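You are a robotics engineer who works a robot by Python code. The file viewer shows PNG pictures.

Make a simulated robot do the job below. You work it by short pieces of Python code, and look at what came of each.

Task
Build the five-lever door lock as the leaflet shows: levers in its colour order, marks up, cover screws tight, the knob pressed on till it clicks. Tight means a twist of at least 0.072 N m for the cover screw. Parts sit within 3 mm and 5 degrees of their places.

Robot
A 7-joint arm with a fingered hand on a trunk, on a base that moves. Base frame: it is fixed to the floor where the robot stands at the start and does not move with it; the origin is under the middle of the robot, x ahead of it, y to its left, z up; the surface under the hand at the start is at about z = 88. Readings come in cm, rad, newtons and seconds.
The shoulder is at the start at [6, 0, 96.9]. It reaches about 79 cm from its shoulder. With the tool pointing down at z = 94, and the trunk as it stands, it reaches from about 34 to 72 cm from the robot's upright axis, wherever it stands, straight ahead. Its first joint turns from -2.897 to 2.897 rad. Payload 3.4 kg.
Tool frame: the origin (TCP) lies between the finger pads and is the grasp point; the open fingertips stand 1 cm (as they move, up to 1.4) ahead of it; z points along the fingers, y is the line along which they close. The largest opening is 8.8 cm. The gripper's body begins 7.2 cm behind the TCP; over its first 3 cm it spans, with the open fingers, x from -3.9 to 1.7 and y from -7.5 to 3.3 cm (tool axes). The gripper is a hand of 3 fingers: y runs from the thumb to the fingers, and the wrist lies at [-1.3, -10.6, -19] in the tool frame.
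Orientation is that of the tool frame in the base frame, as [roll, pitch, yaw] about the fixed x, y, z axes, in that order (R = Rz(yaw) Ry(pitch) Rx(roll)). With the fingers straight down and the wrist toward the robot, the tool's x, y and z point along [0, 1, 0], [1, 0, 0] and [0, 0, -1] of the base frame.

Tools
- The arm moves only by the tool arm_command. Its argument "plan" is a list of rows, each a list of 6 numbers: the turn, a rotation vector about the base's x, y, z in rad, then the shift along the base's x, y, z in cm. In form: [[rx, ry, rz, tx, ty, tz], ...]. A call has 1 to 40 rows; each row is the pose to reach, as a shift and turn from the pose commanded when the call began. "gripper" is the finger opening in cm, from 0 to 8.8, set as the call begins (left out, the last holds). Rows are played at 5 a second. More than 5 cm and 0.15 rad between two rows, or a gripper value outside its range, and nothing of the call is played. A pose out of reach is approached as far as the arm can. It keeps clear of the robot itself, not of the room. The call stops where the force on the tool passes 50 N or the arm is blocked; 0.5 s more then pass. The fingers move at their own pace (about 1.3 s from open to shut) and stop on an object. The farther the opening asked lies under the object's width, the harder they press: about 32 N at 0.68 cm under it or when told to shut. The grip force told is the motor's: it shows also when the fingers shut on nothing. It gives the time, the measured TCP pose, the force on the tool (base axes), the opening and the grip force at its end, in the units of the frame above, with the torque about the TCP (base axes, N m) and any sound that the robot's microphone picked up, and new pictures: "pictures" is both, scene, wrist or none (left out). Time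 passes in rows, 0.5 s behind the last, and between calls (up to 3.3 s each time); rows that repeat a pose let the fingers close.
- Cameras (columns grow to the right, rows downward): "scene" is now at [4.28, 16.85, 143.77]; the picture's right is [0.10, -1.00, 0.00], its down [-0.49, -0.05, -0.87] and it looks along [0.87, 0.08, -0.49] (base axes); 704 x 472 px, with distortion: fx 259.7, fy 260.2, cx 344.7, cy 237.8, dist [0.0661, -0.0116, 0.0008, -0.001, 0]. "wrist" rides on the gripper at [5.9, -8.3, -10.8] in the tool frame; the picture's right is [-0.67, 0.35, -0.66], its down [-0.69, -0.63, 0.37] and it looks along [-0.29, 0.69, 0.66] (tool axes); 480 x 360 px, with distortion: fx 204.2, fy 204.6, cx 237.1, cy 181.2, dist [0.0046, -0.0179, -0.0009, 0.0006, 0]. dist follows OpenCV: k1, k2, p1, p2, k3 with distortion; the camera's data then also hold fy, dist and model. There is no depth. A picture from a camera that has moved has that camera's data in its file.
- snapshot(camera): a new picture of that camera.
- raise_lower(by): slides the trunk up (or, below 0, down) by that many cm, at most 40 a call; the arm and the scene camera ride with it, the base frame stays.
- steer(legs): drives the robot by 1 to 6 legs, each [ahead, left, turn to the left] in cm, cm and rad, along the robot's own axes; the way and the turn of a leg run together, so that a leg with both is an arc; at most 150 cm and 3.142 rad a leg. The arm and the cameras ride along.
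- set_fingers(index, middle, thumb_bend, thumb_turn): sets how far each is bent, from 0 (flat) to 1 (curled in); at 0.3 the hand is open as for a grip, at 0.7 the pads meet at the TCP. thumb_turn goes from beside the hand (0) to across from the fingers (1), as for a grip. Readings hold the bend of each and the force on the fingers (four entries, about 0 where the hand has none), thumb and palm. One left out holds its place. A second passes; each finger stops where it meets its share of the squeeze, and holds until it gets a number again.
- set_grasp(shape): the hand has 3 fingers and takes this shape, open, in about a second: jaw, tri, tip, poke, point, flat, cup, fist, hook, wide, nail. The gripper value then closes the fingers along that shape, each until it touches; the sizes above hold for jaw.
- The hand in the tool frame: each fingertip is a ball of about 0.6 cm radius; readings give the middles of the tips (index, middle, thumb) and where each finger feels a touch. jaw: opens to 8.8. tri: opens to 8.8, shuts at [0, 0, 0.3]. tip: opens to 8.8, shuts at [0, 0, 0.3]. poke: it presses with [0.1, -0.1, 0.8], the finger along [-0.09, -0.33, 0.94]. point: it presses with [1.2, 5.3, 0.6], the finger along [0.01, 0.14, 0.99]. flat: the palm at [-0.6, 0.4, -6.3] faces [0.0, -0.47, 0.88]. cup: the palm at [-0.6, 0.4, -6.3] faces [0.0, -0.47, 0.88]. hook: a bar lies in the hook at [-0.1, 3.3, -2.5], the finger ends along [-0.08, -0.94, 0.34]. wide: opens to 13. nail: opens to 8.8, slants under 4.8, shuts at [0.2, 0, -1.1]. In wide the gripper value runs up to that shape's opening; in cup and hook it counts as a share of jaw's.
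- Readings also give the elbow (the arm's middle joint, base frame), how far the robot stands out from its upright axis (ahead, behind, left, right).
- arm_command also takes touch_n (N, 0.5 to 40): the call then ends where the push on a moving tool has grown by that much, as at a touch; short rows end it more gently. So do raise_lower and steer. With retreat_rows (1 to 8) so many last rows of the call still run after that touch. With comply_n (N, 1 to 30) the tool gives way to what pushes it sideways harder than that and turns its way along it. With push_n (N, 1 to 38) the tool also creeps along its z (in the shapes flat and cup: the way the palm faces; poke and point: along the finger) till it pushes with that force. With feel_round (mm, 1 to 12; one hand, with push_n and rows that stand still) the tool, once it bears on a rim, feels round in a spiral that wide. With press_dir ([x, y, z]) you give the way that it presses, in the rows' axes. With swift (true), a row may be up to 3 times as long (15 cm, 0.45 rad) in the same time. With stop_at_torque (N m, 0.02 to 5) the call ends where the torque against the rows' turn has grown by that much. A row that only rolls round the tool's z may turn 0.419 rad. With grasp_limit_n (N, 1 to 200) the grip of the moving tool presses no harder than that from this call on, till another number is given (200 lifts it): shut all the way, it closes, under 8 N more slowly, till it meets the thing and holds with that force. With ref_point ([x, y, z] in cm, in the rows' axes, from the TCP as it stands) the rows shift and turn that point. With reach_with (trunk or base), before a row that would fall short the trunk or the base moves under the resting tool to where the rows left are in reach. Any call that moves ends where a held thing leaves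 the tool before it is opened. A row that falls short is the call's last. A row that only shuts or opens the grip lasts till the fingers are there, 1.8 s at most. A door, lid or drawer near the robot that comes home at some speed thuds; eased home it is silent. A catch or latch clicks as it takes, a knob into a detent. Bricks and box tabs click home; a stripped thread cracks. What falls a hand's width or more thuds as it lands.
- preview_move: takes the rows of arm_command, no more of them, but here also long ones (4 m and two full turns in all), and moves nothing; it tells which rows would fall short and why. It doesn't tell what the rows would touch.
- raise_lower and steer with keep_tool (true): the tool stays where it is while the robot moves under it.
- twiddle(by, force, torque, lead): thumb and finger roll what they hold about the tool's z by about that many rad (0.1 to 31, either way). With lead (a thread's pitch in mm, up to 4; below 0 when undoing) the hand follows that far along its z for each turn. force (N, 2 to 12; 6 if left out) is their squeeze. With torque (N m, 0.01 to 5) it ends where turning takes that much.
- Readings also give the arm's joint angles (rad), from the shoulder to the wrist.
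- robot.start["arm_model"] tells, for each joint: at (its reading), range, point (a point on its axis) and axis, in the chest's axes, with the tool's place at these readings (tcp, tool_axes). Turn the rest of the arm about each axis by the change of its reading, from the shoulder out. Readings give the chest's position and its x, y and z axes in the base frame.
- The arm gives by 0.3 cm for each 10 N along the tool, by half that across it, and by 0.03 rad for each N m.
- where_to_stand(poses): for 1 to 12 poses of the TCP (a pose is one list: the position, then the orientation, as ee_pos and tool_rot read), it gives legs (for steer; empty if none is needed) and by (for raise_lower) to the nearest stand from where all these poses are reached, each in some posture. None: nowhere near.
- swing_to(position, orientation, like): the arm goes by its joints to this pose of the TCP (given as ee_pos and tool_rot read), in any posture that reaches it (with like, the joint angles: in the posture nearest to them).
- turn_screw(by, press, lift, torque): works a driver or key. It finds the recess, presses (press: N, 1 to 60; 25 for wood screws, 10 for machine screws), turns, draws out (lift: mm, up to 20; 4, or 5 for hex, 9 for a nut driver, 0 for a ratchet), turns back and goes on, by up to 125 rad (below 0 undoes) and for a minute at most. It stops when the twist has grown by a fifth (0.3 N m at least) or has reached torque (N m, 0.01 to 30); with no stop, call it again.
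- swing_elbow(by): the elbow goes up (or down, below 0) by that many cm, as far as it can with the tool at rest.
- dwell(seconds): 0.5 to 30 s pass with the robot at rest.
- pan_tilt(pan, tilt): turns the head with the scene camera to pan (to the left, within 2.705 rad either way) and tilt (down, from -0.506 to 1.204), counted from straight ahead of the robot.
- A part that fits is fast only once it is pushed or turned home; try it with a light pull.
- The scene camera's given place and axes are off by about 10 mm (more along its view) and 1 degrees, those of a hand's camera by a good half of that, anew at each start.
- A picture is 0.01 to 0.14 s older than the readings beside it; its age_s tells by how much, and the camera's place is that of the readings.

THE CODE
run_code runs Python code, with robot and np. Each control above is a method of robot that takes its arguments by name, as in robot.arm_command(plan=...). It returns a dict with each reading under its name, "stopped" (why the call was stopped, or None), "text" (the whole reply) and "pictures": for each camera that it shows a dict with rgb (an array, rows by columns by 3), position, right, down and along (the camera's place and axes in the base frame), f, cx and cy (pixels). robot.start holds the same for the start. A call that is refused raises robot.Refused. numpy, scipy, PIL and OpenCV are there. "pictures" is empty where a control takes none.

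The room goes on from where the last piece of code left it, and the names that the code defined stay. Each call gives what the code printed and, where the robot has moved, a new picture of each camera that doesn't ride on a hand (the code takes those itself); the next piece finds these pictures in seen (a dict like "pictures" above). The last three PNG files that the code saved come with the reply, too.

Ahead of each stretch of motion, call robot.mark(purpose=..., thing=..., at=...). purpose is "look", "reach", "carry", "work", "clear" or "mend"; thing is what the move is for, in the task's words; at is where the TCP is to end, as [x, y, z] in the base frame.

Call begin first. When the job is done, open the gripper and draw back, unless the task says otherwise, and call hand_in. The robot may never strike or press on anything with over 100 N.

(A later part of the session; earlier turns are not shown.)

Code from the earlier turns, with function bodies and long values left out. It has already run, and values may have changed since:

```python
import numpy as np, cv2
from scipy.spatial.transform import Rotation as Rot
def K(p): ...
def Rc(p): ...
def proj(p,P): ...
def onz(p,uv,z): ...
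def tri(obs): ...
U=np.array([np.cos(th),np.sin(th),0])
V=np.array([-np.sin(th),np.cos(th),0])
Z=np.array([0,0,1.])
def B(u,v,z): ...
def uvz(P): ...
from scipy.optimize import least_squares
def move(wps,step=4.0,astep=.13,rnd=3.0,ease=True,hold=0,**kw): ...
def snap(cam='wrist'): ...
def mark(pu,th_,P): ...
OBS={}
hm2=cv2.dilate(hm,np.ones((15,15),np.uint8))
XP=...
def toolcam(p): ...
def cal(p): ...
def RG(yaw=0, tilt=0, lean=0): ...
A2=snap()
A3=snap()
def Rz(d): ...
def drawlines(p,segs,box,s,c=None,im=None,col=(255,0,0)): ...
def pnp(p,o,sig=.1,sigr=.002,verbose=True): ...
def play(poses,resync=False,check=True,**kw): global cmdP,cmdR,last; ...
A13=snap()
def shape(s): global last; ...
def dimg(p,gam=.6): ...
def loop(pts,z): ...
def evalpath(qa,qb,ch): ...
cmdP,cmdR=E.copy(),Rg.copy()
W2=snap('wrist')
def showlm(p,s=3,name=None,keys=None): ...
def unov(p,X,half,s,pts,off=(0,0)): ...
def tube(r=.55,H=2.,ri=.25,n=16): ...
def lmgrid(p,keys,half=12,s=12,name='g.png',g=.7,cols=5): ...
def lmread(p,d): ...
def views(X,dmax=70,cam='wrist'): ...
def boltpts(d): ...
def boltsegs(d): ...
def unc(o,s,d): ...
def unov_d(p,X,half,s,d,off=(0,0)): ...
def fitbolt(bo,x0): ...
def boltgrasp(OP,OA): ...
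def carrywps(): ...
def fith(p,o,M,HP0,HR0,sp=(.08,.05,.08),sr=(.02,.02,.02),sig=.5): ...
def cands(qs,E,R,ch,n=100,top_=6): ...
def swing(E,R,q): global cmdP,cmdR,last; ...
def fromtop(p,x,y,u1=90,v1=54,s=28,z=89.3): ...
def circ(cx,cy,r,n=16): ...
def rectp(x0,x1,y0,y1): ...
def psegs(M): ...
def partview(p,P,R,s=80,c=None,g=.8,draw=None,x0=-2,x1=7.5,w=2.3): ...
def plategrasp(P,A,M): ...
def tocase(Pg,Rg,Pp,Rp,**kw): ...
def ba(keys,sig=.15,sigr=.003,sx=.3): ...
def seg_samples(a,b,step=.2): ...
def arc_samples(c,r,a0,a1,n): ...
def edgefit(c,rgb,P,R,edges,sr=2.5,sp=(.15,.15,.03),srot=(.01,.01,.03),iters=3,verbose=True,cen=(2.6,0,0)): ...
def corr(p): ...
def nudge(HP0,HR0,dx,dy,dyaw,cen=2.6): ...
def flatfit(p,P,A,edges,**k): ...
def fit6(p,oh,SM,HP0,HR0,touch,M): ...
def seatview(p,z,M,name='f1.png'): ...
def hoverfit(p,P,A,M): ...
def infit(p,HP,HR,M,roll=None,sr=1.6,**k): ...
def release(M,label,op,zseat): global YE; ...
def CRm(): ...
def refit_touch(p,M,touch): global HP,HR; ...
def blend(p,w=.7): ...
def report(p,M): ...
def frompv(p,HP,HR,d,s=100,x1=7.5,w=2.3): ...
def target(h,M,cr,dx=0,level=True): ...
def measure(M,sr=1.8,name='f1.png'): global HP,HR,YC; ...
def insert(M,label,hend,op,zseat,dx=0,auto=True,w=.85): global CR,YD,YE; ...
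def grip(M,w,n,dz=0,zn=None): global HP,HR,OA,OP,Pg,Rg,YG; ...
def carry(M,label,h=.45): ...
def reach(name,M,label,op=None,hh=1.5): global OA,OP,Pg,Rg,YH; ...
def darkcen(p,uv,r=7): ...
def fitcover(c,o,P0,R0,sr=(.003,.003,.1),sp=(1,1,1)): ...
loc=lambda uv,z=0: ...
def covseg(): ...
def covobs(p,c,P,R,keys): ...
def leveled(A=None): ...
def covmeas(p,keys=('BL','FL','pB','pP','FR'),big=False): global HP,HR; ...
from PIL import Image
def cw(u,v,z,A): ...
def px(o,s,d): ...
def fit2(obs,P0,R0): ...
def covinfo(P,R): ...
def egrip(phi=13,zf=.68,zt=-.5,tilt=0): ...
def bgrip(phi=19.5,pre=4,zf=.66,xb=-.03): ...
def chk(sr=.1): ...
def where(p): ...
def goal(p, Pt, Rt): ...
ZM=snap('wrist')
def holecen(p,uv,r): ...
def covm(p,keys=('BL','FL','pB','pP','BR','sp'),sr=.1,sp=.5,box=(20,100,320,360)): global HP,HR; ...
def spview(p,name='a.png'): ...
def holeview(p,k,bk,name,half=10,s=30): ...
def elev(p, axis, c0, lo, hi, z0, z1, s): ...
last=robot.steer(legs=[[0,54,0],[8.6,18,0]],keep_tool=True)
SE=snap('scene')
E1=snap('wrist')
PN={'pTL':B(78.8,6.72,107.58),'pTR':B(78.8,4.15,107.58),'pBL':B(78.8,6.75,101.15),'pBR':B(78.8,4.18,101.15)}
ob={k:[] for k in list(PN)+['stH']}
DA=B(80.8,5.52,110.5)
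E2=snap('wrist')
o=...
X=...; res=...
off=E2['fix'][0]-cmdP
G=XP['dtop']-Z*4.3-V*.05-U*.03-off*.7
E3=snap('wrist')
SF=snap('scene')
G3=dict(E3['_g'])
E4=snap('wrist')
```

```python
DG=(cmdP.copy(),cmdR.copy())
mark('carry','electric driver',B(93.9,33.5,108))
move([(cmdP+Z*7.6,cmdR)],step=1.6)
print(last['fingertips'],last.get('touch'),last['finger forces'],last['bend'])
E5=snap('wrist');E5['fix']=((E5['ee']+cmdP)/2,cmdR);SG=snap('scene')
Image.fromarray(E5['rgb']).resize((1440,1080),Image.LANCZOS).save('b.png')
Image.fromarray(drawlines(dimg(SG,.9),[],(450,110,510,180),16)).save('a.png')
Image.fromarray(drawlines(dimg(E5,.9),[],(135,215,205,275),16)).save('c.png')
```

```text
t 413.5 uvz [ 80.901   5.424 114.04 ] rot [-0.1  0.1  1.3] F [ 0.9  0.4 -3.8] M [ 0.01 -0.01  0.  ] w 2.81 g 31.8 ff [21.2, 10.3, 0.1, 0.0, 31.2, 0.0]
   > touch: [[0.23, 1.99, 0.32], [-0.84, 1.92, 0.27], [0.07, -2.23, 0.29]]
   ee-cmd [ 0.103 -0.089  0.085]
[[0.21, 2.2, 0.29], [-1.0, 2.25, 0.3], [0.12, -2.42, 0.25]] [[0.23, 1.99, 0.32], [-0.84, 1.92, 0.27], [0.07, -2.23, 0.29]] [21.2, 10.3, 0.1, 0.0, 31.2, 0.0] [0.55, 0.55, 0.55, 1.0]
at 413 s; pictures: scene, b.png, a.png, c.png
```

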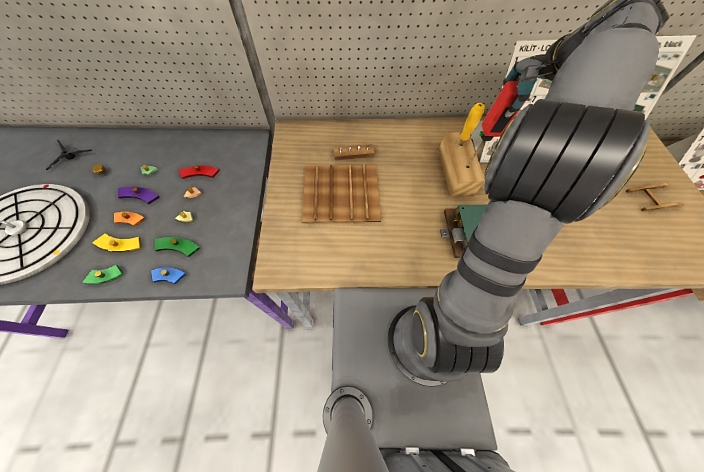

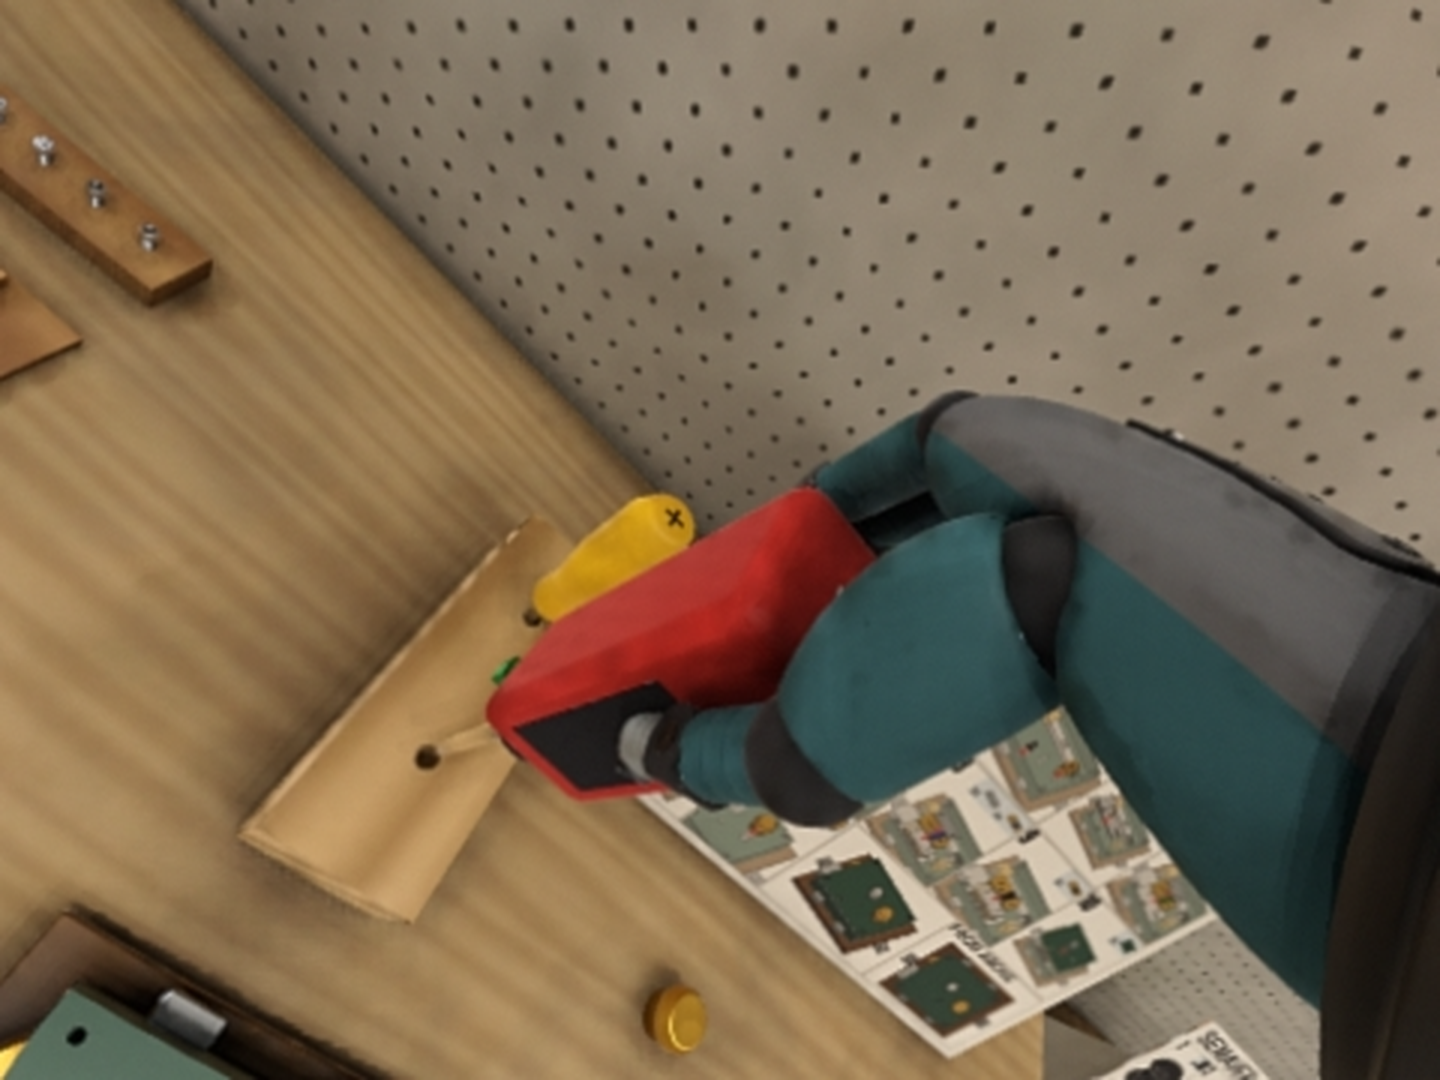

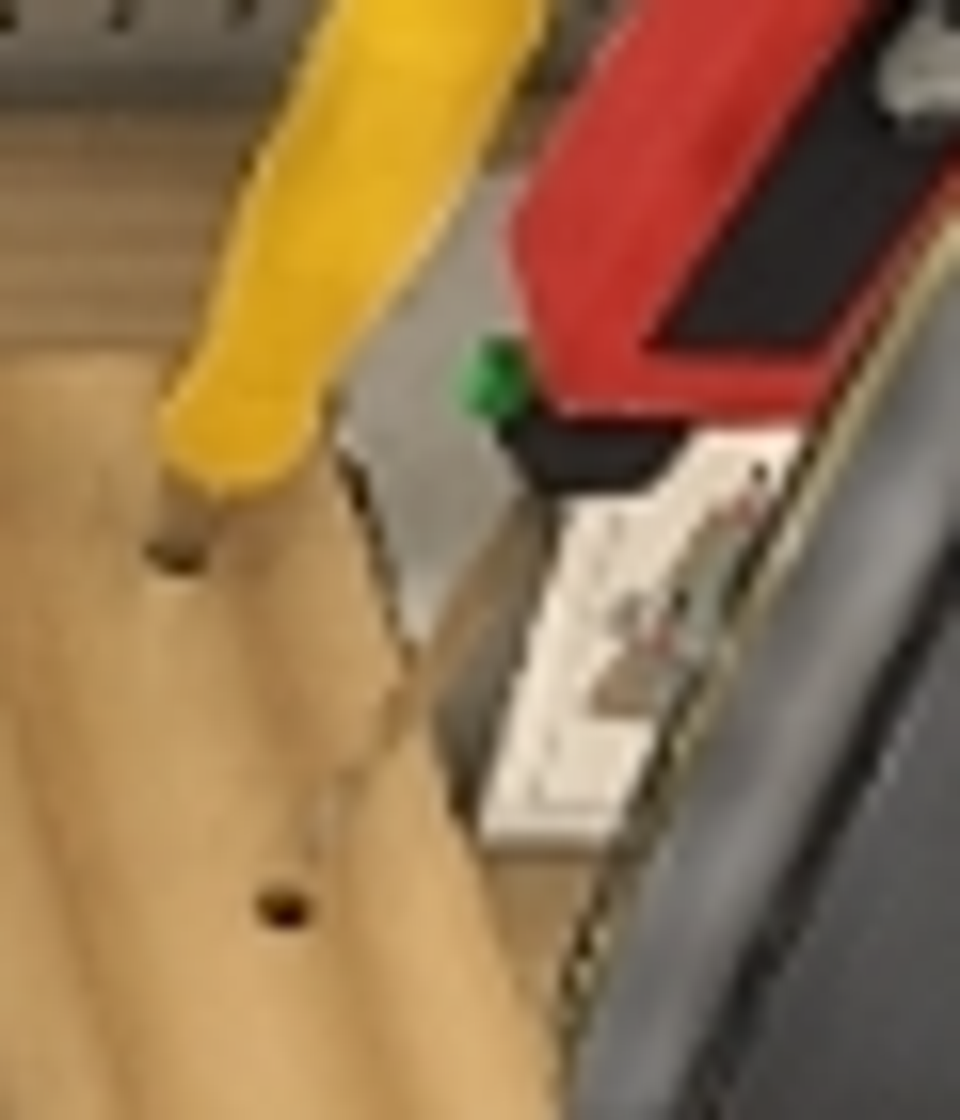

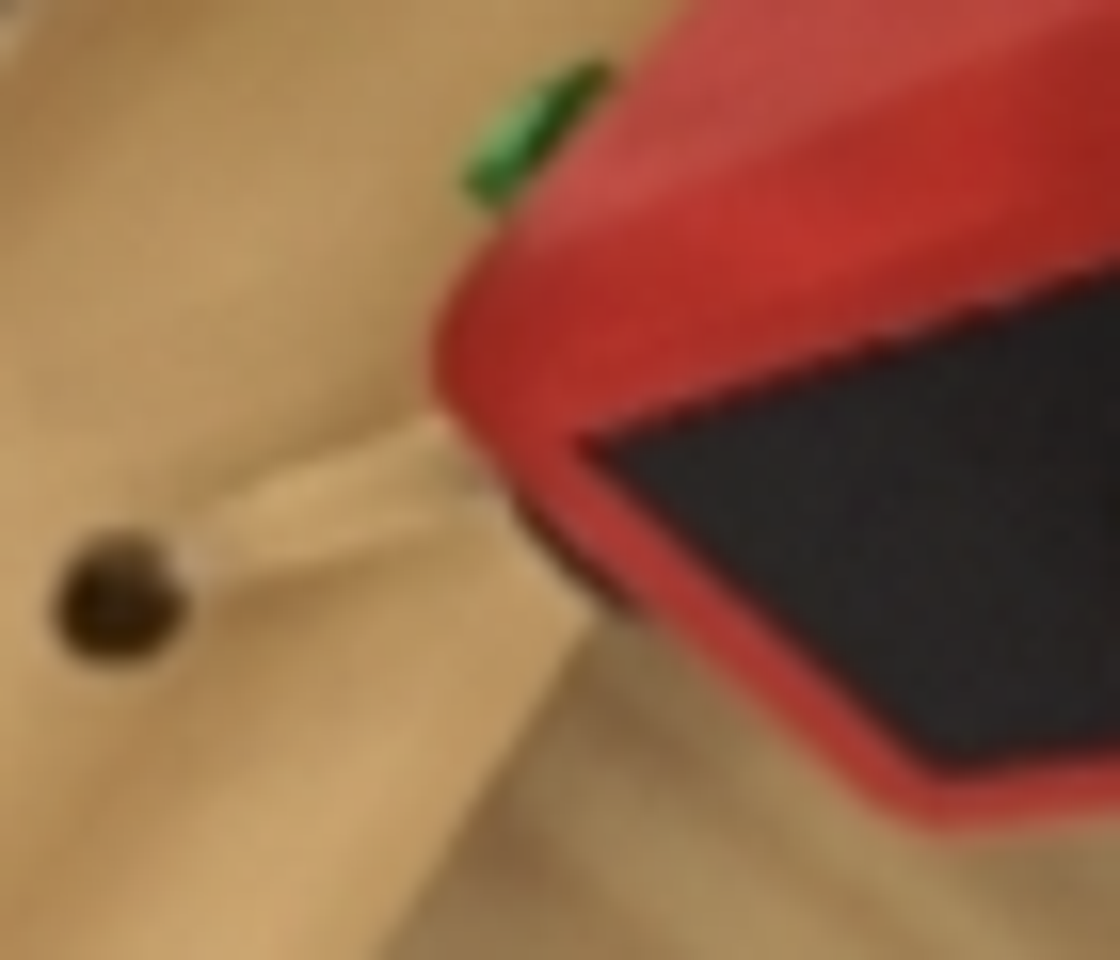

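```python
XP['s4']=B(93.8,33.5,90.4);OBS['s4']={}
for v in views(XP['s3'],36): print(v)
E5['fix']=((E5['ee']+E5['cmd'][0])/2,E5['cmd'][1])
XP['stH']=B(80.8,5.65,95.03)
lmgrid(E5,['stH','stFRt','kBL','rkBR','blkFRb','blkBRt','blkFRt','s2','s3','s4'],cols=5)
```

```text
(np.float64(21.3), 'A3', [257.0, 90.0], [86.0, 18.0, 99.0])
(np.float64(21.9), 'A2', [244.0, 101.0], [86.0, 18.0, 100.0])
at 413 s; pictures: g.png
```

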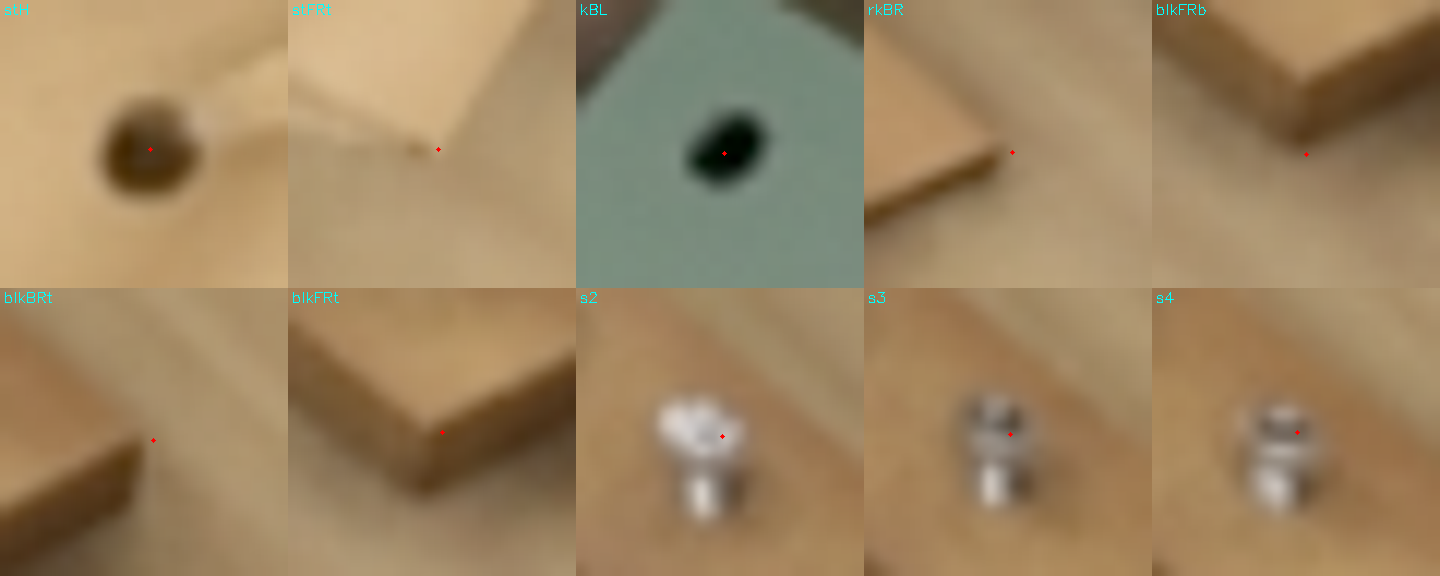

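```python
o=lmread(E5,dict(stFRt=(440,155),kBL=(727,149),rkBR=(1003,148),blkFRb=(1300,152),blkBRt=(144,434),blkFRt=(426,434)))
pnp(E5,o,sig=.15,sigr=.005)
h=lmread(E5,dict(stH=(151,149)))['stH'];XP['stH']=onz(cal(E5),h,95.03);print('stand hole',uvz(XP['stH']));OBS['stH']={E5['id']:(E5,h)}
o4=lmread({'_g':G3},dict(stFRt=(598,152),rkBR=(838,130),blkFRb=(1080,146),blkBRt=(1318,140)))
pnp(E3,o4,sig=.12,sigr=.004);E4['fix']=E3['fix']
ims=[]
for p in (A3,A2,E2,E3,E5):
    lmgrid(p,['s1','s2','s3','s4'],half=10,s=13,name='g.png',cols=4);ims.append(np.array(Image.open('g.png')))
Image.fromarray(np.vstack(ims)).save('g.png')
print([uvz(cal(p)['position']) for p in (A3,A2,E2,E3,E5)])
```

```text
pnp [0.013 0.051 0.006] [ 0.043  0.05  -0.01 ] {'stFRt': [-0.2, -0.6], 'kBL': [-0.0, 0.4], 'rkBR': [-0.0, 0.3], 'blkFRb': [-0.3, -0.0], 'blkBRt': [0.0, 0.1], 'blkFRt': [0.5, -0.4]}
stand hole [80.822  5.629 95.03 ]
pnp [ 0.078  0.042 -0.109] [-0.099 -0.002  0.132] {'stFRt': [-0.0, -0.2], 'rkBR': [0.1, 0.5], 'blkFRb': [-0.4, -0.4], 'blkBRt': [0.3, 0.1]}
[array([85.791, 18.341, 98.728]), array([ 85.825,  18.467, 100.495]), array([ 72.484,  10.931, 123.182]), array([ 72.588,  11.043, 116.832]), array([ 72.606,  10.98 , 124.525])]
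at 413 s; pictures: g.png
```

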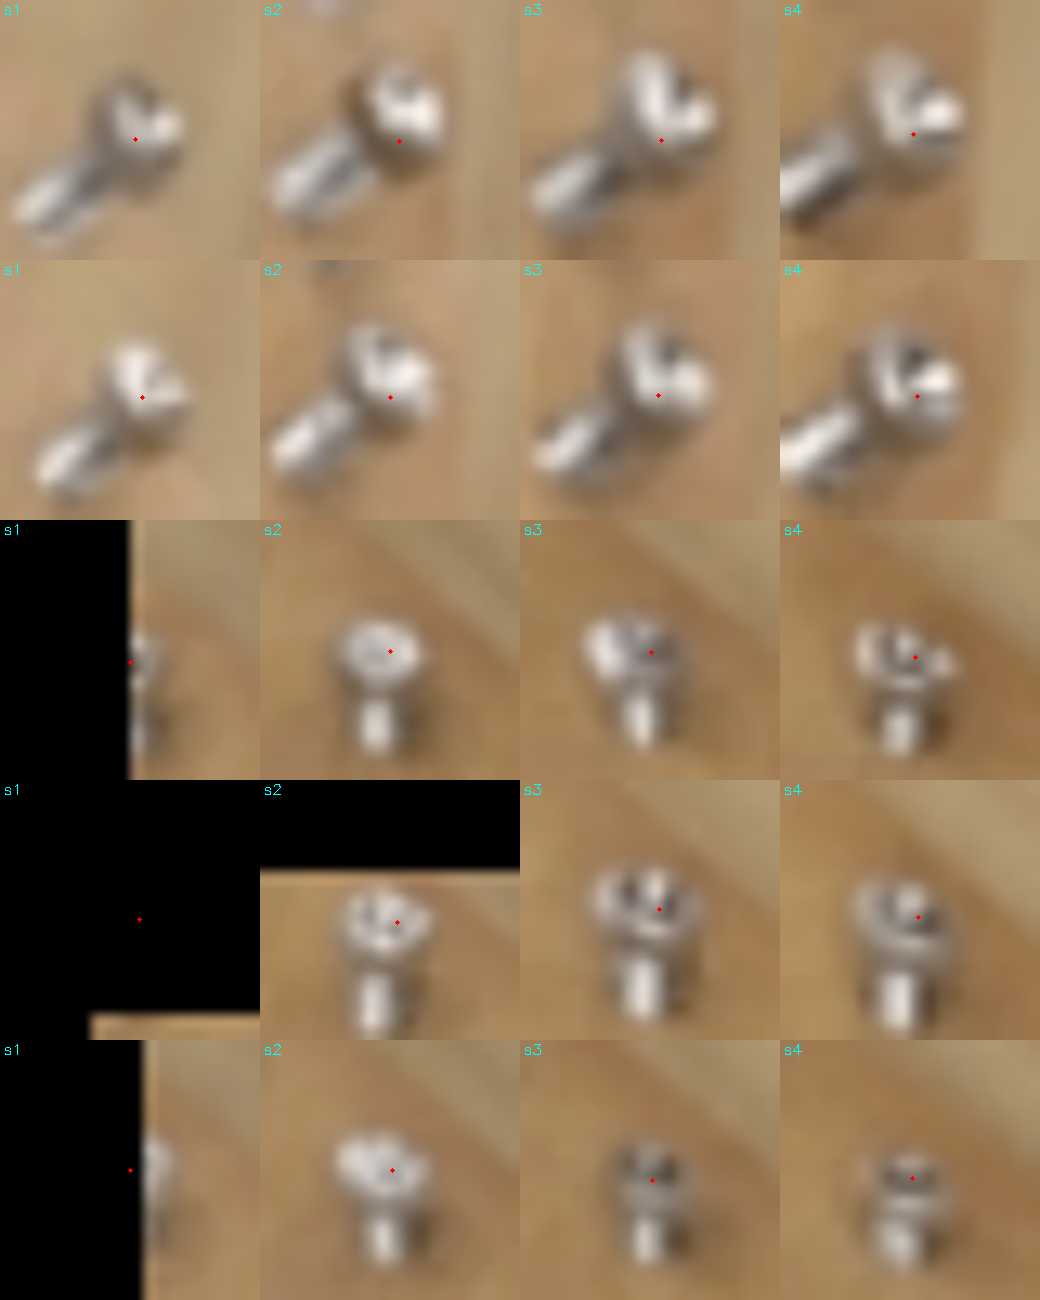

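```python
rd=[(A3,dict(s1=(145,108),s2=(408,97),s3=(675,93),s4=(920,93))),(A2,dict(s1=(152,369),s2=(395,360),s3=(668,358),s4=(915,360))),(E2,dict(s2=(381,646),s3=(635,645),s4=(905,650))),(E3,dict(s2=(387,913),s3=(647,897),s4=(905,907))),(E5,dict(s2=(382,1162),s3=(651,1165),s4=(908,1178)))]
so={k:[] for k in('s1','s2','s3','s4')}
for j,(p,d) in enumerate(rd):
    for k,v in lmread(p,{k:(v[0],v[1]-260*j) for k,v in d.items()}).items(): so[k].append((cal(p),v))
SX={}
for k in('s2','s3','s4'):
    SX[k],res=tri(so[k]);print(k,uvz(SX[k]),np.round(res,1).tolist())
zs=np.mean([SX[k][2] for k in SX]);print([uvz(onz(c,v,zs)) for c,v in so['s1']])
SX['s1']=SX['s2']+(SX['s2']-SX['s4'])/2;print(uvz(SX['s1']))
for k in SX: XP[k]=SX[k].copy()
# driver model: origin on the axis at the top, axes as in the stand (x=u, y=v, z up)
ax0=XP['dtop'];Rd0=Rz(1.3)
DM={k:Rd0.T@(XP[k]-ax0) for k in PN};print({k:np.round(v,2) for k,v in DM.items()})
DM={'pTL':np.array([-2.07,1.285,-3.03]),'pTR':np.array([-2.07,-1.285,-3.03]),'pBL':np.array([-2.07,1.285,-9.42]),'pBR':np.array([-2.07,-1.285,-9.42])}
cW=toolcam(E5);cS=cal(SG)
dh=proj(cS,XP['stH'])-px((450,110),16,{0:(284,908)})[0];print('scene offset',dh)
X,res=tri([(cal(E5),px((135,215),16,{0:(178,566)})[0]),(cS,px((450,110),16,{0:(308,858)})[0]+dh)]);print('tip',uvz(X),res,E5['fix'][1].T@(X-E5['fix'][0]))
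Image.fromarray(drawlines(dimg(E5,1.0),[],(140,150,300,280),8)).save('c.png')
```

```text
s2 [92.852 39.273 90.74 ] [[0.2, 0.2], [0.1, 0.0], [-0.2, -0.1], [0.0, -0.1], [-0.1, 0.3]]
s3 [93.136 36.295 90.739] [[0.2, 0.4], [0.1, -0.0], [0.4, -0.2], [0.1, -0.3], [-0.8, 0.5]]
s4 [93.518 33.353 90.721] [[0.3, 0.2], [0.5, 0.2], [-0.1, 0.3], [0.1, 0.1], [-0.5, -0.1]]
[array([92.448, 42.296, 90.734]), array([92.475, 42.338, 90.734])]
[92.519 42.232 90.749]
{'pTL': array([-2.08,  1.27, -3.03]), 'pTR': array([-2.09, -1.3 , -3.03]), 'pBL': array([-2.14,  1.29, -9.41]), 'pBR': array([-2.07, -1.28, -9.44])}
scene offset [-0.128  0.092]
tip [80.971  5.636 96.099] [array([-0., -0.]), array([0., 0.])] [ 0.182  0.122 17.947]
at 413 s; pictures: c.png
```

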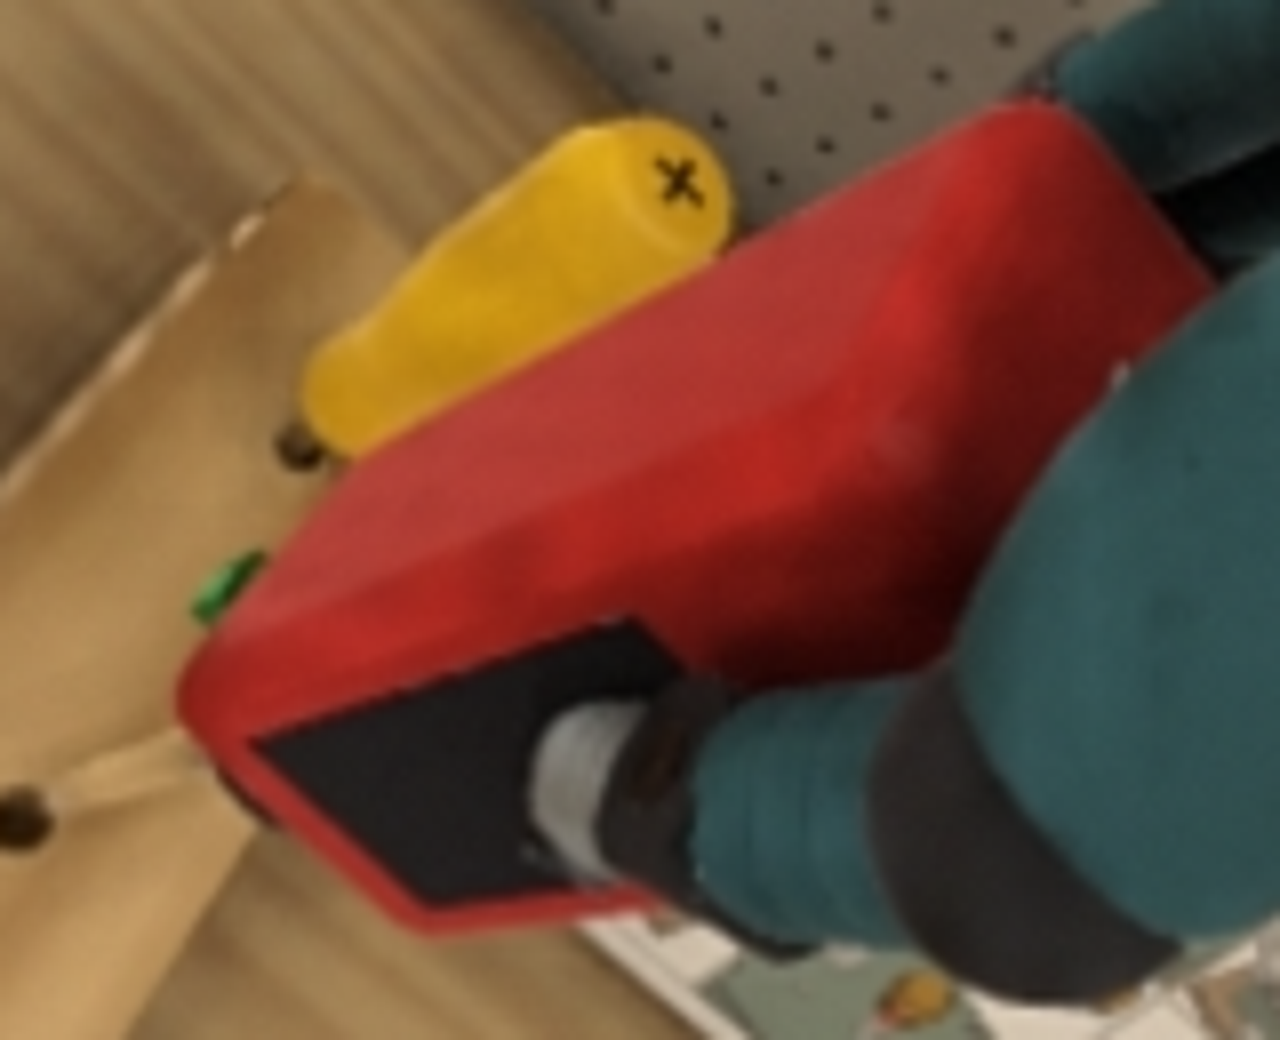

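```python
from scipy.ndimage import map_coordinates
from matplotlib.path import Path as MP
DS=dict(hx=2.03,hy=2.03,L=10.8,r=.7,px=2.07,pw=1.285,p0=3.03,p1=9.42)
def rays(c,uv):
    nn=cv2.undistortPoints(np.array(uv,float).reshape(-1,1,2),K(c),np.array(c['dist'])).reshape(-1,2);d=np.c_[nn,np.ones(len(nn))]@Rc(c);return d/np.linalg.norm(d,axis=1)[:,None]
def boxdist(o,d,S):
    r=S['r'];lo=np.array([-S['hx']+r,-S['hy']+r,-S['L']+r]);hi=np.array([S['hx']-r,S['hy']-r,-r])
    f=lambda t:np.linalg.norm((o+d*t[:,None])-np.clip(o+d*t[:,None],lo,hi),axis=1)
    a=np.zeros(len(d));b=np.full(len(d),60.)
    for i in range(45):
        m1=a+(b-a)*.382;m2=a+(b-a)*.618;k=f(m1)<f(m2);b=np.where(k,m2,b);a=np.where(k,a,m1)
    return f((a+b)/2)-r,(a+b)/2
fib=np.array([[np.sqrt(1-z*z)*np.cos(i*2.39996),np.sqrt(1-z*z)*np.sin(i*2.39996),z] for i,z in enumerate(np.linspace(-1,1,500))])
def sil(c,P,R,S,sp=2.5):
    r=S['r'];C=np.array([[x*(S['hx']-r),y*(S['hy']-r),z] for x in(1,-1) for y in(1,-1) for z in(-r,-S['L']+r)])
    uv=proj(c,P+((C[:,None]+fib*r).reshape(-1,3))@R.T).astype(np.float32);h=cv2.convexHull(uv)[:,0].astype(float);h=np.vstack([h,h[:1]])
    s=np.r_[0,np.cumsum(np.linalg.norm(np.diff(h,axis=0),axis=1))];t=np.arange(0,s[-1],sp);f=lambda t:np.c_[np.interp(t%s[-1],s,h[:,0]),np.interp(t%s[-1],s,h[:,1])]
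    q=f(t);tg=f(t+1)-f(t-1);tg/=np.linalg.norm(tg,axis=1)[:,None];n=np.c_[tg[:,1],-tg[:,0]];n*=np.sign(np.sum(n*(q-q.mean(0)),1))[:,None];return q,n
def pan(c,P,R,S):
    Q=[];N=[];I=[];co=np.array([[-S['px'],S['pw'],-S['p0']],[-S['px'],S['pw'],-S['p1']],[-S['px'],-S['pw'],-S['p1']],[-S['px'],-S['pw'],-S['p0']]]);uv=proj(c,P+co@R.T)
    for i in range(4):
        a,b=uv[i],uv[(i+1)%4];l=np.linalg.norm(b-a);n=np.array([(b-a)[1],-(b-a)[0]])/l;n*=np.sign(n@(uv.mean(0)-a))
        for t in np.arange(4,l-4,2.5): Q.append(a+(b-a)*t/l);N.append(n);I.append(i)
    return np.array(Q),np.array(N),np.array(I)
def edge(img,q,n,w):
    t=np.arange(-w,w+.01,.25);out=[]
    for a,b in zip(q,n):
        pts=a+t[:,None]*b;pr=map_coordinates(img,[pts[:,1],pts[:,0]],order=1,mode='nearest');g=-np.gradient(pr);i=np.argmax(g)
        if g[i]<3 or i<3 or i>len(t)-4: out.append([np.nan]*2);continue
        sl=slice(max(i-5,0),i+6);ww=np.clip(g[sl]-.3*g[i],0,None);out.append(a+b*(t[sl]@ww/ww.sum()))
    return np.array(out)
THUMB=MP([(203,262),(203,236),(226,228),(255,224),(274,196),(292,178),(480,178),(480,360),(215,360),(215,262)])
def dobs(p,c,P,R,S,w,mask):
    im=p['rgb'].astype(float);red=im[...,0]-im[...,1];q,n=sil(c,P,R,S);k=(q[:,0]>4)&(q[:,0]<475)&(q[:,1]>4)&(q[:,1]<355)&~mask(q);e=edge(red,q[k],n[k],w);e=e[~np.isnan(e[:,0])]
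    q,n,I=pan(c,P,R,S);k=~mask(q);f=edge(im[...,0],q[k],n[k],min(w,3));ok=~np.isnan(f[:,0]);return e,f[ok],I[k][ok]
def dres(c,P,R,S,ob):
    e,f,I=ob;o=R.T@(c['position']-P);d,t=boxdist(o,rays(c,e)@R,S);r1=d/t*204
    D=rays(c,f)@R;co=np.array([[-S['px'],S['pw'],-S['p0']],[-S['px'],S['pw'],-S['p1']],[-S['px'],-S['pw'],-S['p1']],[-S['px'],-S['pw'],-S['p0']]])-o
    nn=np.cross(co,np.roll(co,-1,0));nn/=np.linalg.norm(nn,axis=1)[:,None];return np.r_[r1,np.sum(D*nn[I],1)*204]
hmask=lambda q:hm2[np.clip(q[:,1].astype(int),0,359),np.clip(q[:,0].astype(int),0,479)].astype(bool)
cal_=[(E1,hmask),(E2,hmask),(ZM,hmask),(A13,hmask),(W2,hmask),(E3,lambda q:THUMB.contains_points(q))]
P0d,R0d=XP['dtop'].copy(),Rz(1.3);ks=list(DS)
for it in range(2):
    O_=[dobs(p,cal(p),P0d,R0d,DS,5-it*2,m) for p,m in cal_]
    def f(x):
        S={k:DS[k]+x[i] for i,k in enumerate(ks)};P=P0d+x[8:11];R=Rot.from_rotvec(x[11:14]).as_matrix()@R0d
        return np.r_[np.concatenate([dres(cal(p),P+x[14+3*j:17+3*j],R,S,O_[j]) for j,(p,m) in enumerate(cal_)])/.4,x[14:]/.03,x[:8]/.3]
    s=least_squares(f,np.zeros(14+3*len(cal_)),loss='soft_l1',f_scale=1.5);x=s.x
    DS={k:DS[k]+x[i] for i,k in enumerate(ks)};P0d=P0d+x[8:11];R0d=Rot.from_rotvec(x[11:14]).as_matrix()@R0d
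    print({k:round(v,2) for k,v in DS.items()},uvz(P0d),np.degrees(uvz(Rot.from_matrix(R0d@Rz(0).T).as_rotvec())),np.median(np.abs(s.fun))*.4,np.round(x[14:],2))
```

```text
Traceback (most recent call last):
  File "code247", line 2, in <module>
    from matplotlib.path import Path as MP
ModuleNotFoundError: No module named 'matplotlib'
at 413 s; pictures: none, as the robot has not moved
```

```python
DS=dict(hx=2.03,hy=2.03,L=10.8,r=.7,px=2.07,pw=1.285,p0=3.03,p1=9.42)
def rays(c,uv):
    nn=cv2.undistortPoints(np.array(uv,float).reshape(-1,1,2),K(c),np.array(c['dist'])).reshape(-1,2);d=np.c_[nn,np.ones(len(nn))]@Rc(c);return d/np.linalg.norm(d,axis=1)[:,None]
def boxdist(o,d,S):
    r=S['r'];lo=np.array([-S['hx']+r,-S['hy']+r,-S['L']+r]);hi=np.array([S['hx']-r,S['hy']-r,-r])
    f=lambda t:np.linalg.norm((o+d*t[:,None])-np.clip(o+d*t[:,None],lo,hi),axis=1)
    a=np.zeros(len(d));b=np.full(len(d),90.)
    for i in range(36):
        m1=a+(b-a)*.382;m2=a+(b-a)*.618;k=f(m1)<f(m2);b=np.where(k,m2,b);a=np.where(k,a,m1)
    return f((a+b)/2)-r,(a+b)/2
fib=np.array([[np.sqrt(1-z*z)*np.cos(i*2.39996),np.sqrt(1-z*z)*np.sin(i*2.39996),z] for i,z in enumerate(np.linspace(-1,1,500))])
def sil(c,P,R,S,sp=2.5):
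    r=S['r'];C=np.array([[x*(S['hx']-r),y*(S['hy']-r),z] for x in(1,-1) for y in(1,-1) for z in(-r,-S['L']+r)])
    uv=proj(c,P+((C[:,None]+fib*r).reshape(-1,3))@R.T).astype(np.float32);h=cv2.convexHull(uv)[:,0].astype(float);h=np.vstack([h,h[:1]])
    s=np.r_[0,np.cumsum(np.linalg.norm(np.diff(h,axis=0),axis=1))];t=np.arange(0,s[-1],sp);f=lambda t:np.c_[np.interp(t%s[-1],s,h[:,0]),np.interp(t%s[-1],s,h[:,1])]
    q=f(t);tg=f(t+1)-f(t-1);tg/=np.linalg.norm(tg,axis=1)[:,None];n=np.c_[tg[:,1],-tg[:,0]];n*=np.sign(np.sum(n*(q-q.mean(0)),1))[:,None];return q,n
def pan(c,P,R,S):
    Q=[];N=[];I=[];co=np.array([[-S['px'],S['pw'],-S['p0']],[-S['px'],S['pw'],-S['p1']],[-S['px'],-S['pw'],-S['p1']],[-S['px'],-S['pw'],-S['p0']]]);uv=proj(c,P+co@R.T)
    for i in range(4):
        a,b=uv[i],uv[(i+1)%4];l=np.linalg.norm(b-a);n=np.array([(b-a)[1],-(b-a)[0]])/l;n*=np.sign(n@(uv.mean(0)-a))
        for t in np.arange(4,l-4,2.5): Q.append(a+(b-a)*t/l);N.append(n);I.append(i)
    return np.array(Q),np.array(N),np.array(I)
def edge(img,q,n,w):
    t=np.arange(-w,w+.01,.25);out=[]
    for a,b in zip(q,n):
        pts=a+t[:,None]*b;pr=map_coordinates(img,[pts[:,1],pts[:,0]],order=1,mode='nearest');g=-np.gradient(pr);i=np.argmax(g)
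        if g[i]<3 or i<3 or i>len(t)-4: out.append([np.nan]*2);continue
        sl=slice(max(i-5,0),i+6);ww=np.clip(g[sl]-.3*g[i],0,None);out.append(a+b*(t[sl]@ww/ww.sum()))
    return np.array(out).reshape(-1,2)
TM=np.zeros((360,480),np.uint8);cv2.fillPoly(TM,[np.array([(203,262),(203,236),(226,228),(255,224),(274,196),(292,178),(480,178),(480,360),(215,360),(215,262)])],1)
mk=lambda M:(lambda q:M[np.clip(q[:,1].astype(int),0,359),np.clip(q[:,0].astype(int),0,479)].astype(bool))
hmask,tmask=mk(hm2),mk(TM)
def dobs(p,c,P,R,S,w,mask,panel=True):
    im=p['rgb'].astype(float);red=im[...,0]-im[...,1];q,n=sil(c,P,R,S);k=(q[:,0]>4)&(q[:,0]<475)&(q[:,1]>4)&(q[:,1]<355)&~mask(q);e=edge(red,q[k],n[k],w);e=e[~np.isnan(e[:,0])]
    q,n,I=pan(c,P,R,S);k=~mask(q)&panel;f=edge(im[...,0],q[k],n[k],min(w,3));ok=~np.isnan(f[:,0]);return e,f[ok],I[k][ok]
def dres(c,P,R,S,ob):
    e,f,I=ob;o=R.T@(c['position']-P);d,t=boxdist(o,rays(c,e)@R,S);r1=d/t*204
    if len(f)==0: return r1
    D=rays(c,f)@R;co=np.array([[-S['px'],S['pw'],-S['p0']],[-S['px'],S['pw'],-S['p1']],[-S['px'],-S['pw'],-S['p1']],[-S['px'],-S['pw'],-S['p0']]])-o
    nn=np.cross(co,np.roll(co,-1,0));nn/=np.linalg.norm(nn,axis=1)[:,None];return np.r_[r1,np.sum(D*nn[I],1)*204]
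cal_=[(E1,hmask),(E2,hmask),(ZM,hmask),(A13,hmask),(W2,hmask),(E3,tmask)]
P0d,R0d=XP['dtop'].copy(),Rz(1.3);ks=list(DS)
for it in range(2):
    O_=[dobs(p,cal(p),P0d,R0d,DS,5-it*2,m,p is not W2) for p,m in cal_];cs=[cal(p) for p,m in cal_]
    def f(x):
        S={k:DS[k]+x[i] for i,k in enumerate(ks)};P=P0d+x[8:11];R=Rot.from_rotvec(x[11:14]).as_matrix()@R0d
        return np.r_[np.concatenate([dres(cs[j],P+x[14+3*j:17+3*j],R,S,O_[j]) for j in range(len(cs))])/.4,x[14:]/.03,x[:8]/.3]
    s=least_squares(f,np.zeros(14+3*len(cal_)),loss='soft_l1',f_scale=1.5,diff_step=None,x_scale=.1,max_nfev=12);x=s.x
    DS={k:DS[k]+x[i] for i,k in enumerate(ks)};P0d=P0d+x[8:11];R0d=Rot.from_rotvec(x[11:14]).as_matrix()@R0d
    print({k:round(float(v),2) for k,v in DS.items()},uvz(P0d),np.degrees(uvz(Rot.from_matrix(R0d@Rz(0).T).as_rotvec())),np.median(np.abs(s.fun))*.4,np.round(x[14:],2))
```

```text
{'hx': 2.07, 'hy': 2.09, 'L': 10.82, 'r': 0.62, 'px': 2.07, 'pw': 1.29, 'p0': 3.02, 'p1': 9.43} [ 80.858   5.503 110.622] [ 0.394 -0.069  2.049] 0.0847435624014412 [-0.01  0.01 -0.05 -0.07 -0.    0.03  0.01 -0.03 -0.04  0.02 -0.    0.01  0.14  0.01  0.02 -0.04  0.    0.  ]
{'hx': 2.1, 'hy': 2.09, 'L': 10.82, 'r': 0.65, 'px': 2.09, 'pw': 1.29, 'p0': 3.03, 'p1': 9.43} [ 80.883   5.496 110.609] [0.428 0.101 1.946] 0.07999314573577232 [-0.01  0.01 -0.02 -0.05 -0.01 -0.    0.   -0.03 -0.02  0.02  0.    0.03  0.09  0.02  0.03 -0.02  0.   -0.  ]
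at 413 s; pictures: none, as the robot has not moved
```

```python
DSTAND=(P0d.copy(),R0d.copy())
LT=22.1
def dfit(p,verbose=True,sp=.3):
    global DP,DR
    c=toolcam(p)
    for w in (8,4,2.5):
        ob=dobs(p,c,DP,DR,DS,w,tmask)
        f=lambda x:np.r_[dres(c,DP+x[:3],Rot.from_rotvec(x[3:]).as_matrix()@DR,DS,ob)/.3,x[:3]/sp,x[3:]/.2]
        s=least_squares(f,np.zeros(6),loss='soft_l1',f_scale=1.,x_scale=[.1]*3+[.01]*3,max_nfev=15)
        DP=DP+s.x[:3];DR=Rot.from_rotvec(s.x[3:]).as_matrix()@DR
    tip=DP-LT*DR[:,2];p['drv']=(DP.copy(),DR.copy())
    if verbose: print('driver top',np.round(DP,2),'tip',np.round(tip,2),'lean x,y deg',np.round(np.degrees(-DR[:2,2]),2),'spin %.1f'%np.degrees(np.arctan2(DR[0,0],DR[1,0])),'res %.2f n %d'%(np.median(np.abs(s.fun[:-6]))*.3,len(s.fun)-6),'tip px',np.round(proj(c,tip),1))
    return tip
def tipview(p,extra=(),name='c.png',half=18,s=18,g=.9,scr=0):
    c=toolcam(p);P,R=p['drv'];tip=P-LT*R[:,2];ctr=proj(c,tip).astype(int);box=(ctr[0]-half,ctr[1]-half,ctr[0]+half,ctr[1]+half)
    side=np.cross(R[:,2],tip-c['position']);side/=np.linalg.norm(side);segs=[]
    for sg in(1,-1):
        segs+=[(tip+R[:,2]*4+side*.3*sg,tip+R[:,2]*.6+side*.3*sg),(tip+R[:,2]*.6+side*.3*sg,tip)]
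    Pf,Rf=p['fix']
    for X,r in extra:
        c_=[Rf.T@(X+r*np.array([np.cos(t),np.sin(t),0])-Pf) for t in np.linspace(0,2*np.pi,17)];segs+=list(zip(c_[:-1],c_[1:]))
    Image.fromarray(np.hstack([drawlines(dimg(p,g),segs,box,s,c=c),drawlines(dimg(p,g),[],box,s)])).save(name);p['_t']=(box[:2],s,2*half*s)
Pf,Rf=E3['fix'];DP,DR=Rf.T@(P0d-Pf),Rf.T@R0d
for p in (E3,E4,E5): dfit(p)
tipview(E5,[(XP['stH'],.5)])
c=toolcam(E5);im=drawlines(E5,[],(140,150,300,280),8);e,f_,I=dobs(E5,c,DP,DR,DS,2.5,tmask)
for q in np.vstack([e,f_]): cv2.circle(im,tuple(((q+.5-[140,150])*8).astype(int).tolist()),2,(0,255,255),-1)
Image.fromarray(im).save('b.png')
```

```text
driver top [-0.   -0.18 -4.26] tip [ 0.14 -0.01 17.84] lean x,y deg [0.38 0.44] spin 0.3 res 0.07 n 116 tip px [145.5 250.8]
driver top [ 0.06 -0.45 -4.33] tip [ 0.12  0.08 17.77] lean x,y deg [0.16 1.35] spin 3.6 res 0.09 n 115 tip px [146.3 250.2]
driver top [-0.04 -0.45 -4.26] tip [ 0.17  0.21 17.83] lean x,y deg [0.54 1.7 ] spin -4.3 res 0.08 n 122 tip px [146.4 249.2]
at 413 s; pictures: c.png, b.png
```

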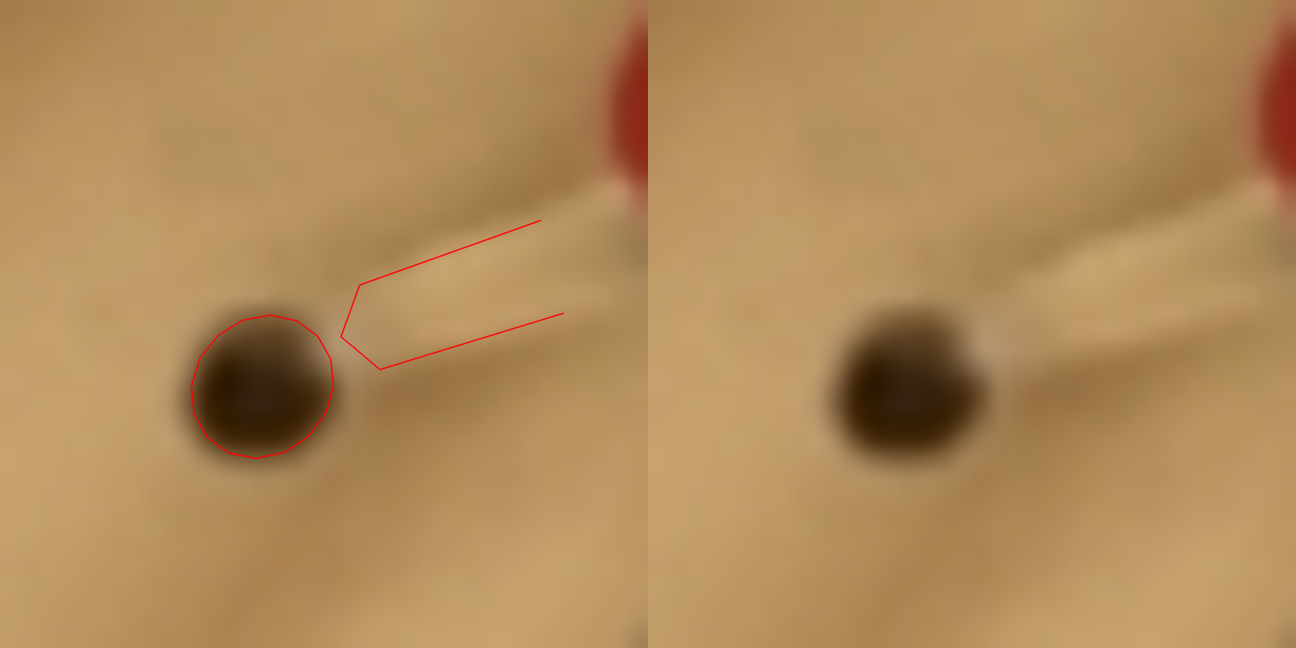

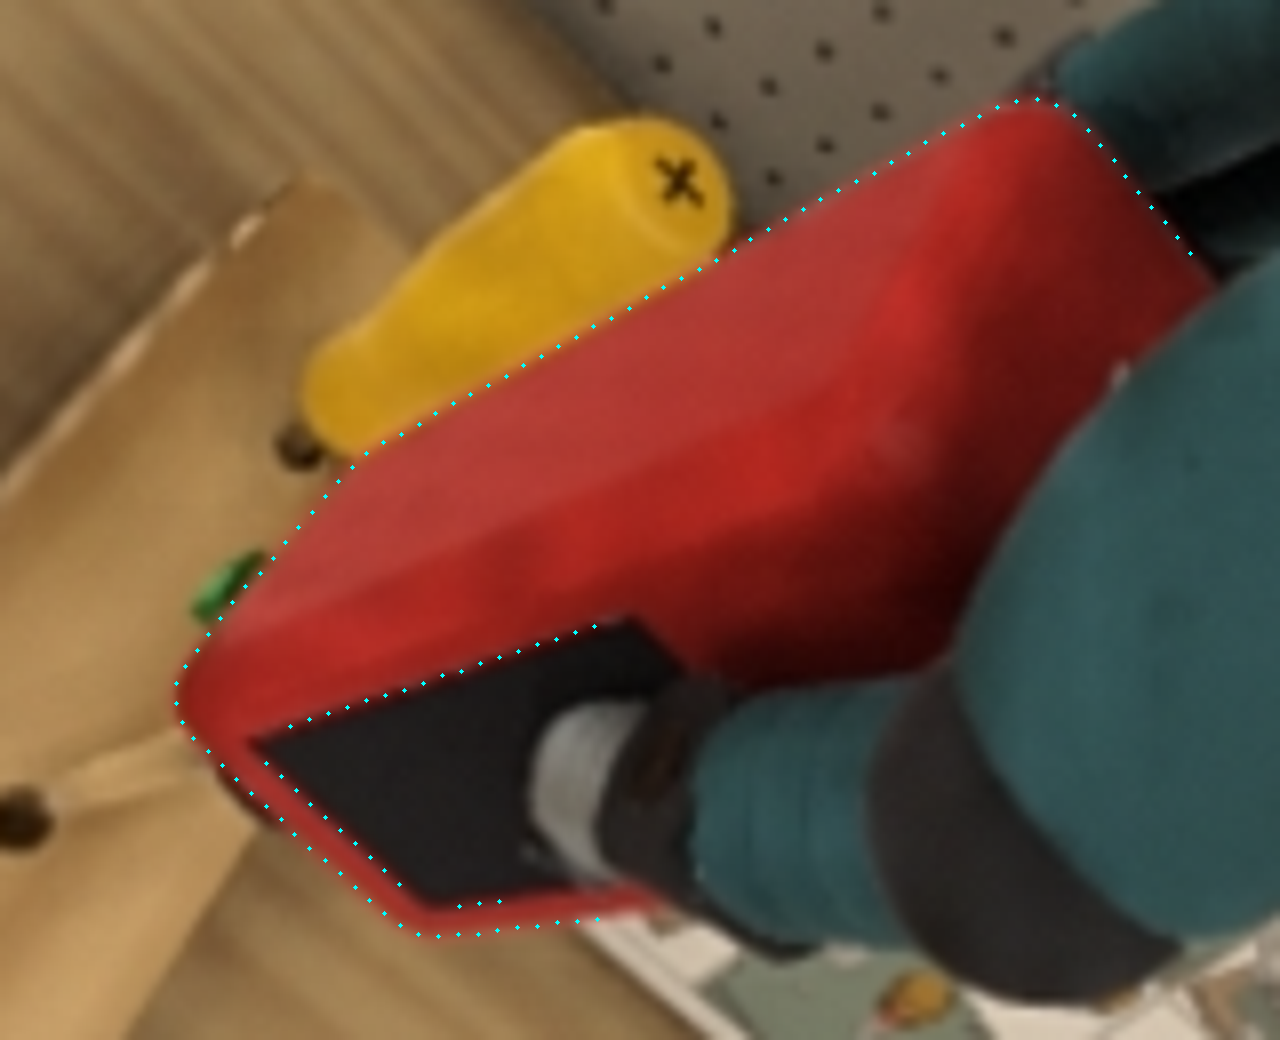

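```python
LT=22.45
def dpose(X,yaw):
    # tool pose that puts the bit's tip at X with the driver upright
    R0=RG(yaw);a=R0@(-DR[:,2]);w=np.cross(a,-Z);R=Rot.from_rotvec(w/max(np.linalg.norm(w),1e-9)*np.arcsin(np.linalg.norm(w))).as_matrix()@R0
    return X-R@(DP-LT*DR[:,2]),R
mark('reach','cover screw',dpose(SX['s4']+Z*.5,20)[0])
move([dpose(B(81.5,9,97.5),5),dpose(SX['s4']+Z*3.5,20),dpose(SX['s4']+Z*1.1,20)],step=3.2,rnd=2.5)
def shot(keys,lm=True):
    p=snap('wrist');p['fix']=((p['ee']+cmdP)/2,cmdR);dfit(p)
    if lm: lmgrid(p,keys,cols=min(len(keys),6),half=10,s=12)
    return p
F1=shot(['s1','s2','s3','s4','blkFRb','blkFRt','blkBRt','blkBRb','rkBR'])
tipview(F1,[(SX['s4'],.38)]);Image.fromarray(F1['rgb']).resize((1440,1080),Image.LANCZOS).save('b.png');print(last['joint angles'],last['fingertips'])
```

```text
t 417.1 uvz [ 93.94   33.476 110.04 ] rot [-1.   1.5 19.9] F [ 0.8 -0.2 -3.5] M [-0.02  0.   -0.02] w 2.8 g 31.6 ff [21.1, 11.7, 0.0, 0.0, 32.3, 0.0]
   > touch: [[0.3, 1.98, 0.32], [-0.91, 1.99, 0.33], [-0.21, -2.18, 0.15]]
   ee-cmd [0.119 0.016 0.035]
driver top [-0.16 -0.48 -4.32] tip [-0.13  0.17 18.12] lean x,y deg [0.06 1.67] spin 0.7 res 0.07 n 117 tip px [147.4 251.2]
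[-0.353, 0.766, -0.517, 0.941, 0.628, 0.948, -0.513] [[0.21, 2.2, 0.29], [-0.86, 2.28, 0.36], [-0.24, -2.56, 0.2]]
at 417 s; pictures: scene, g.png, c.png, b.png
```

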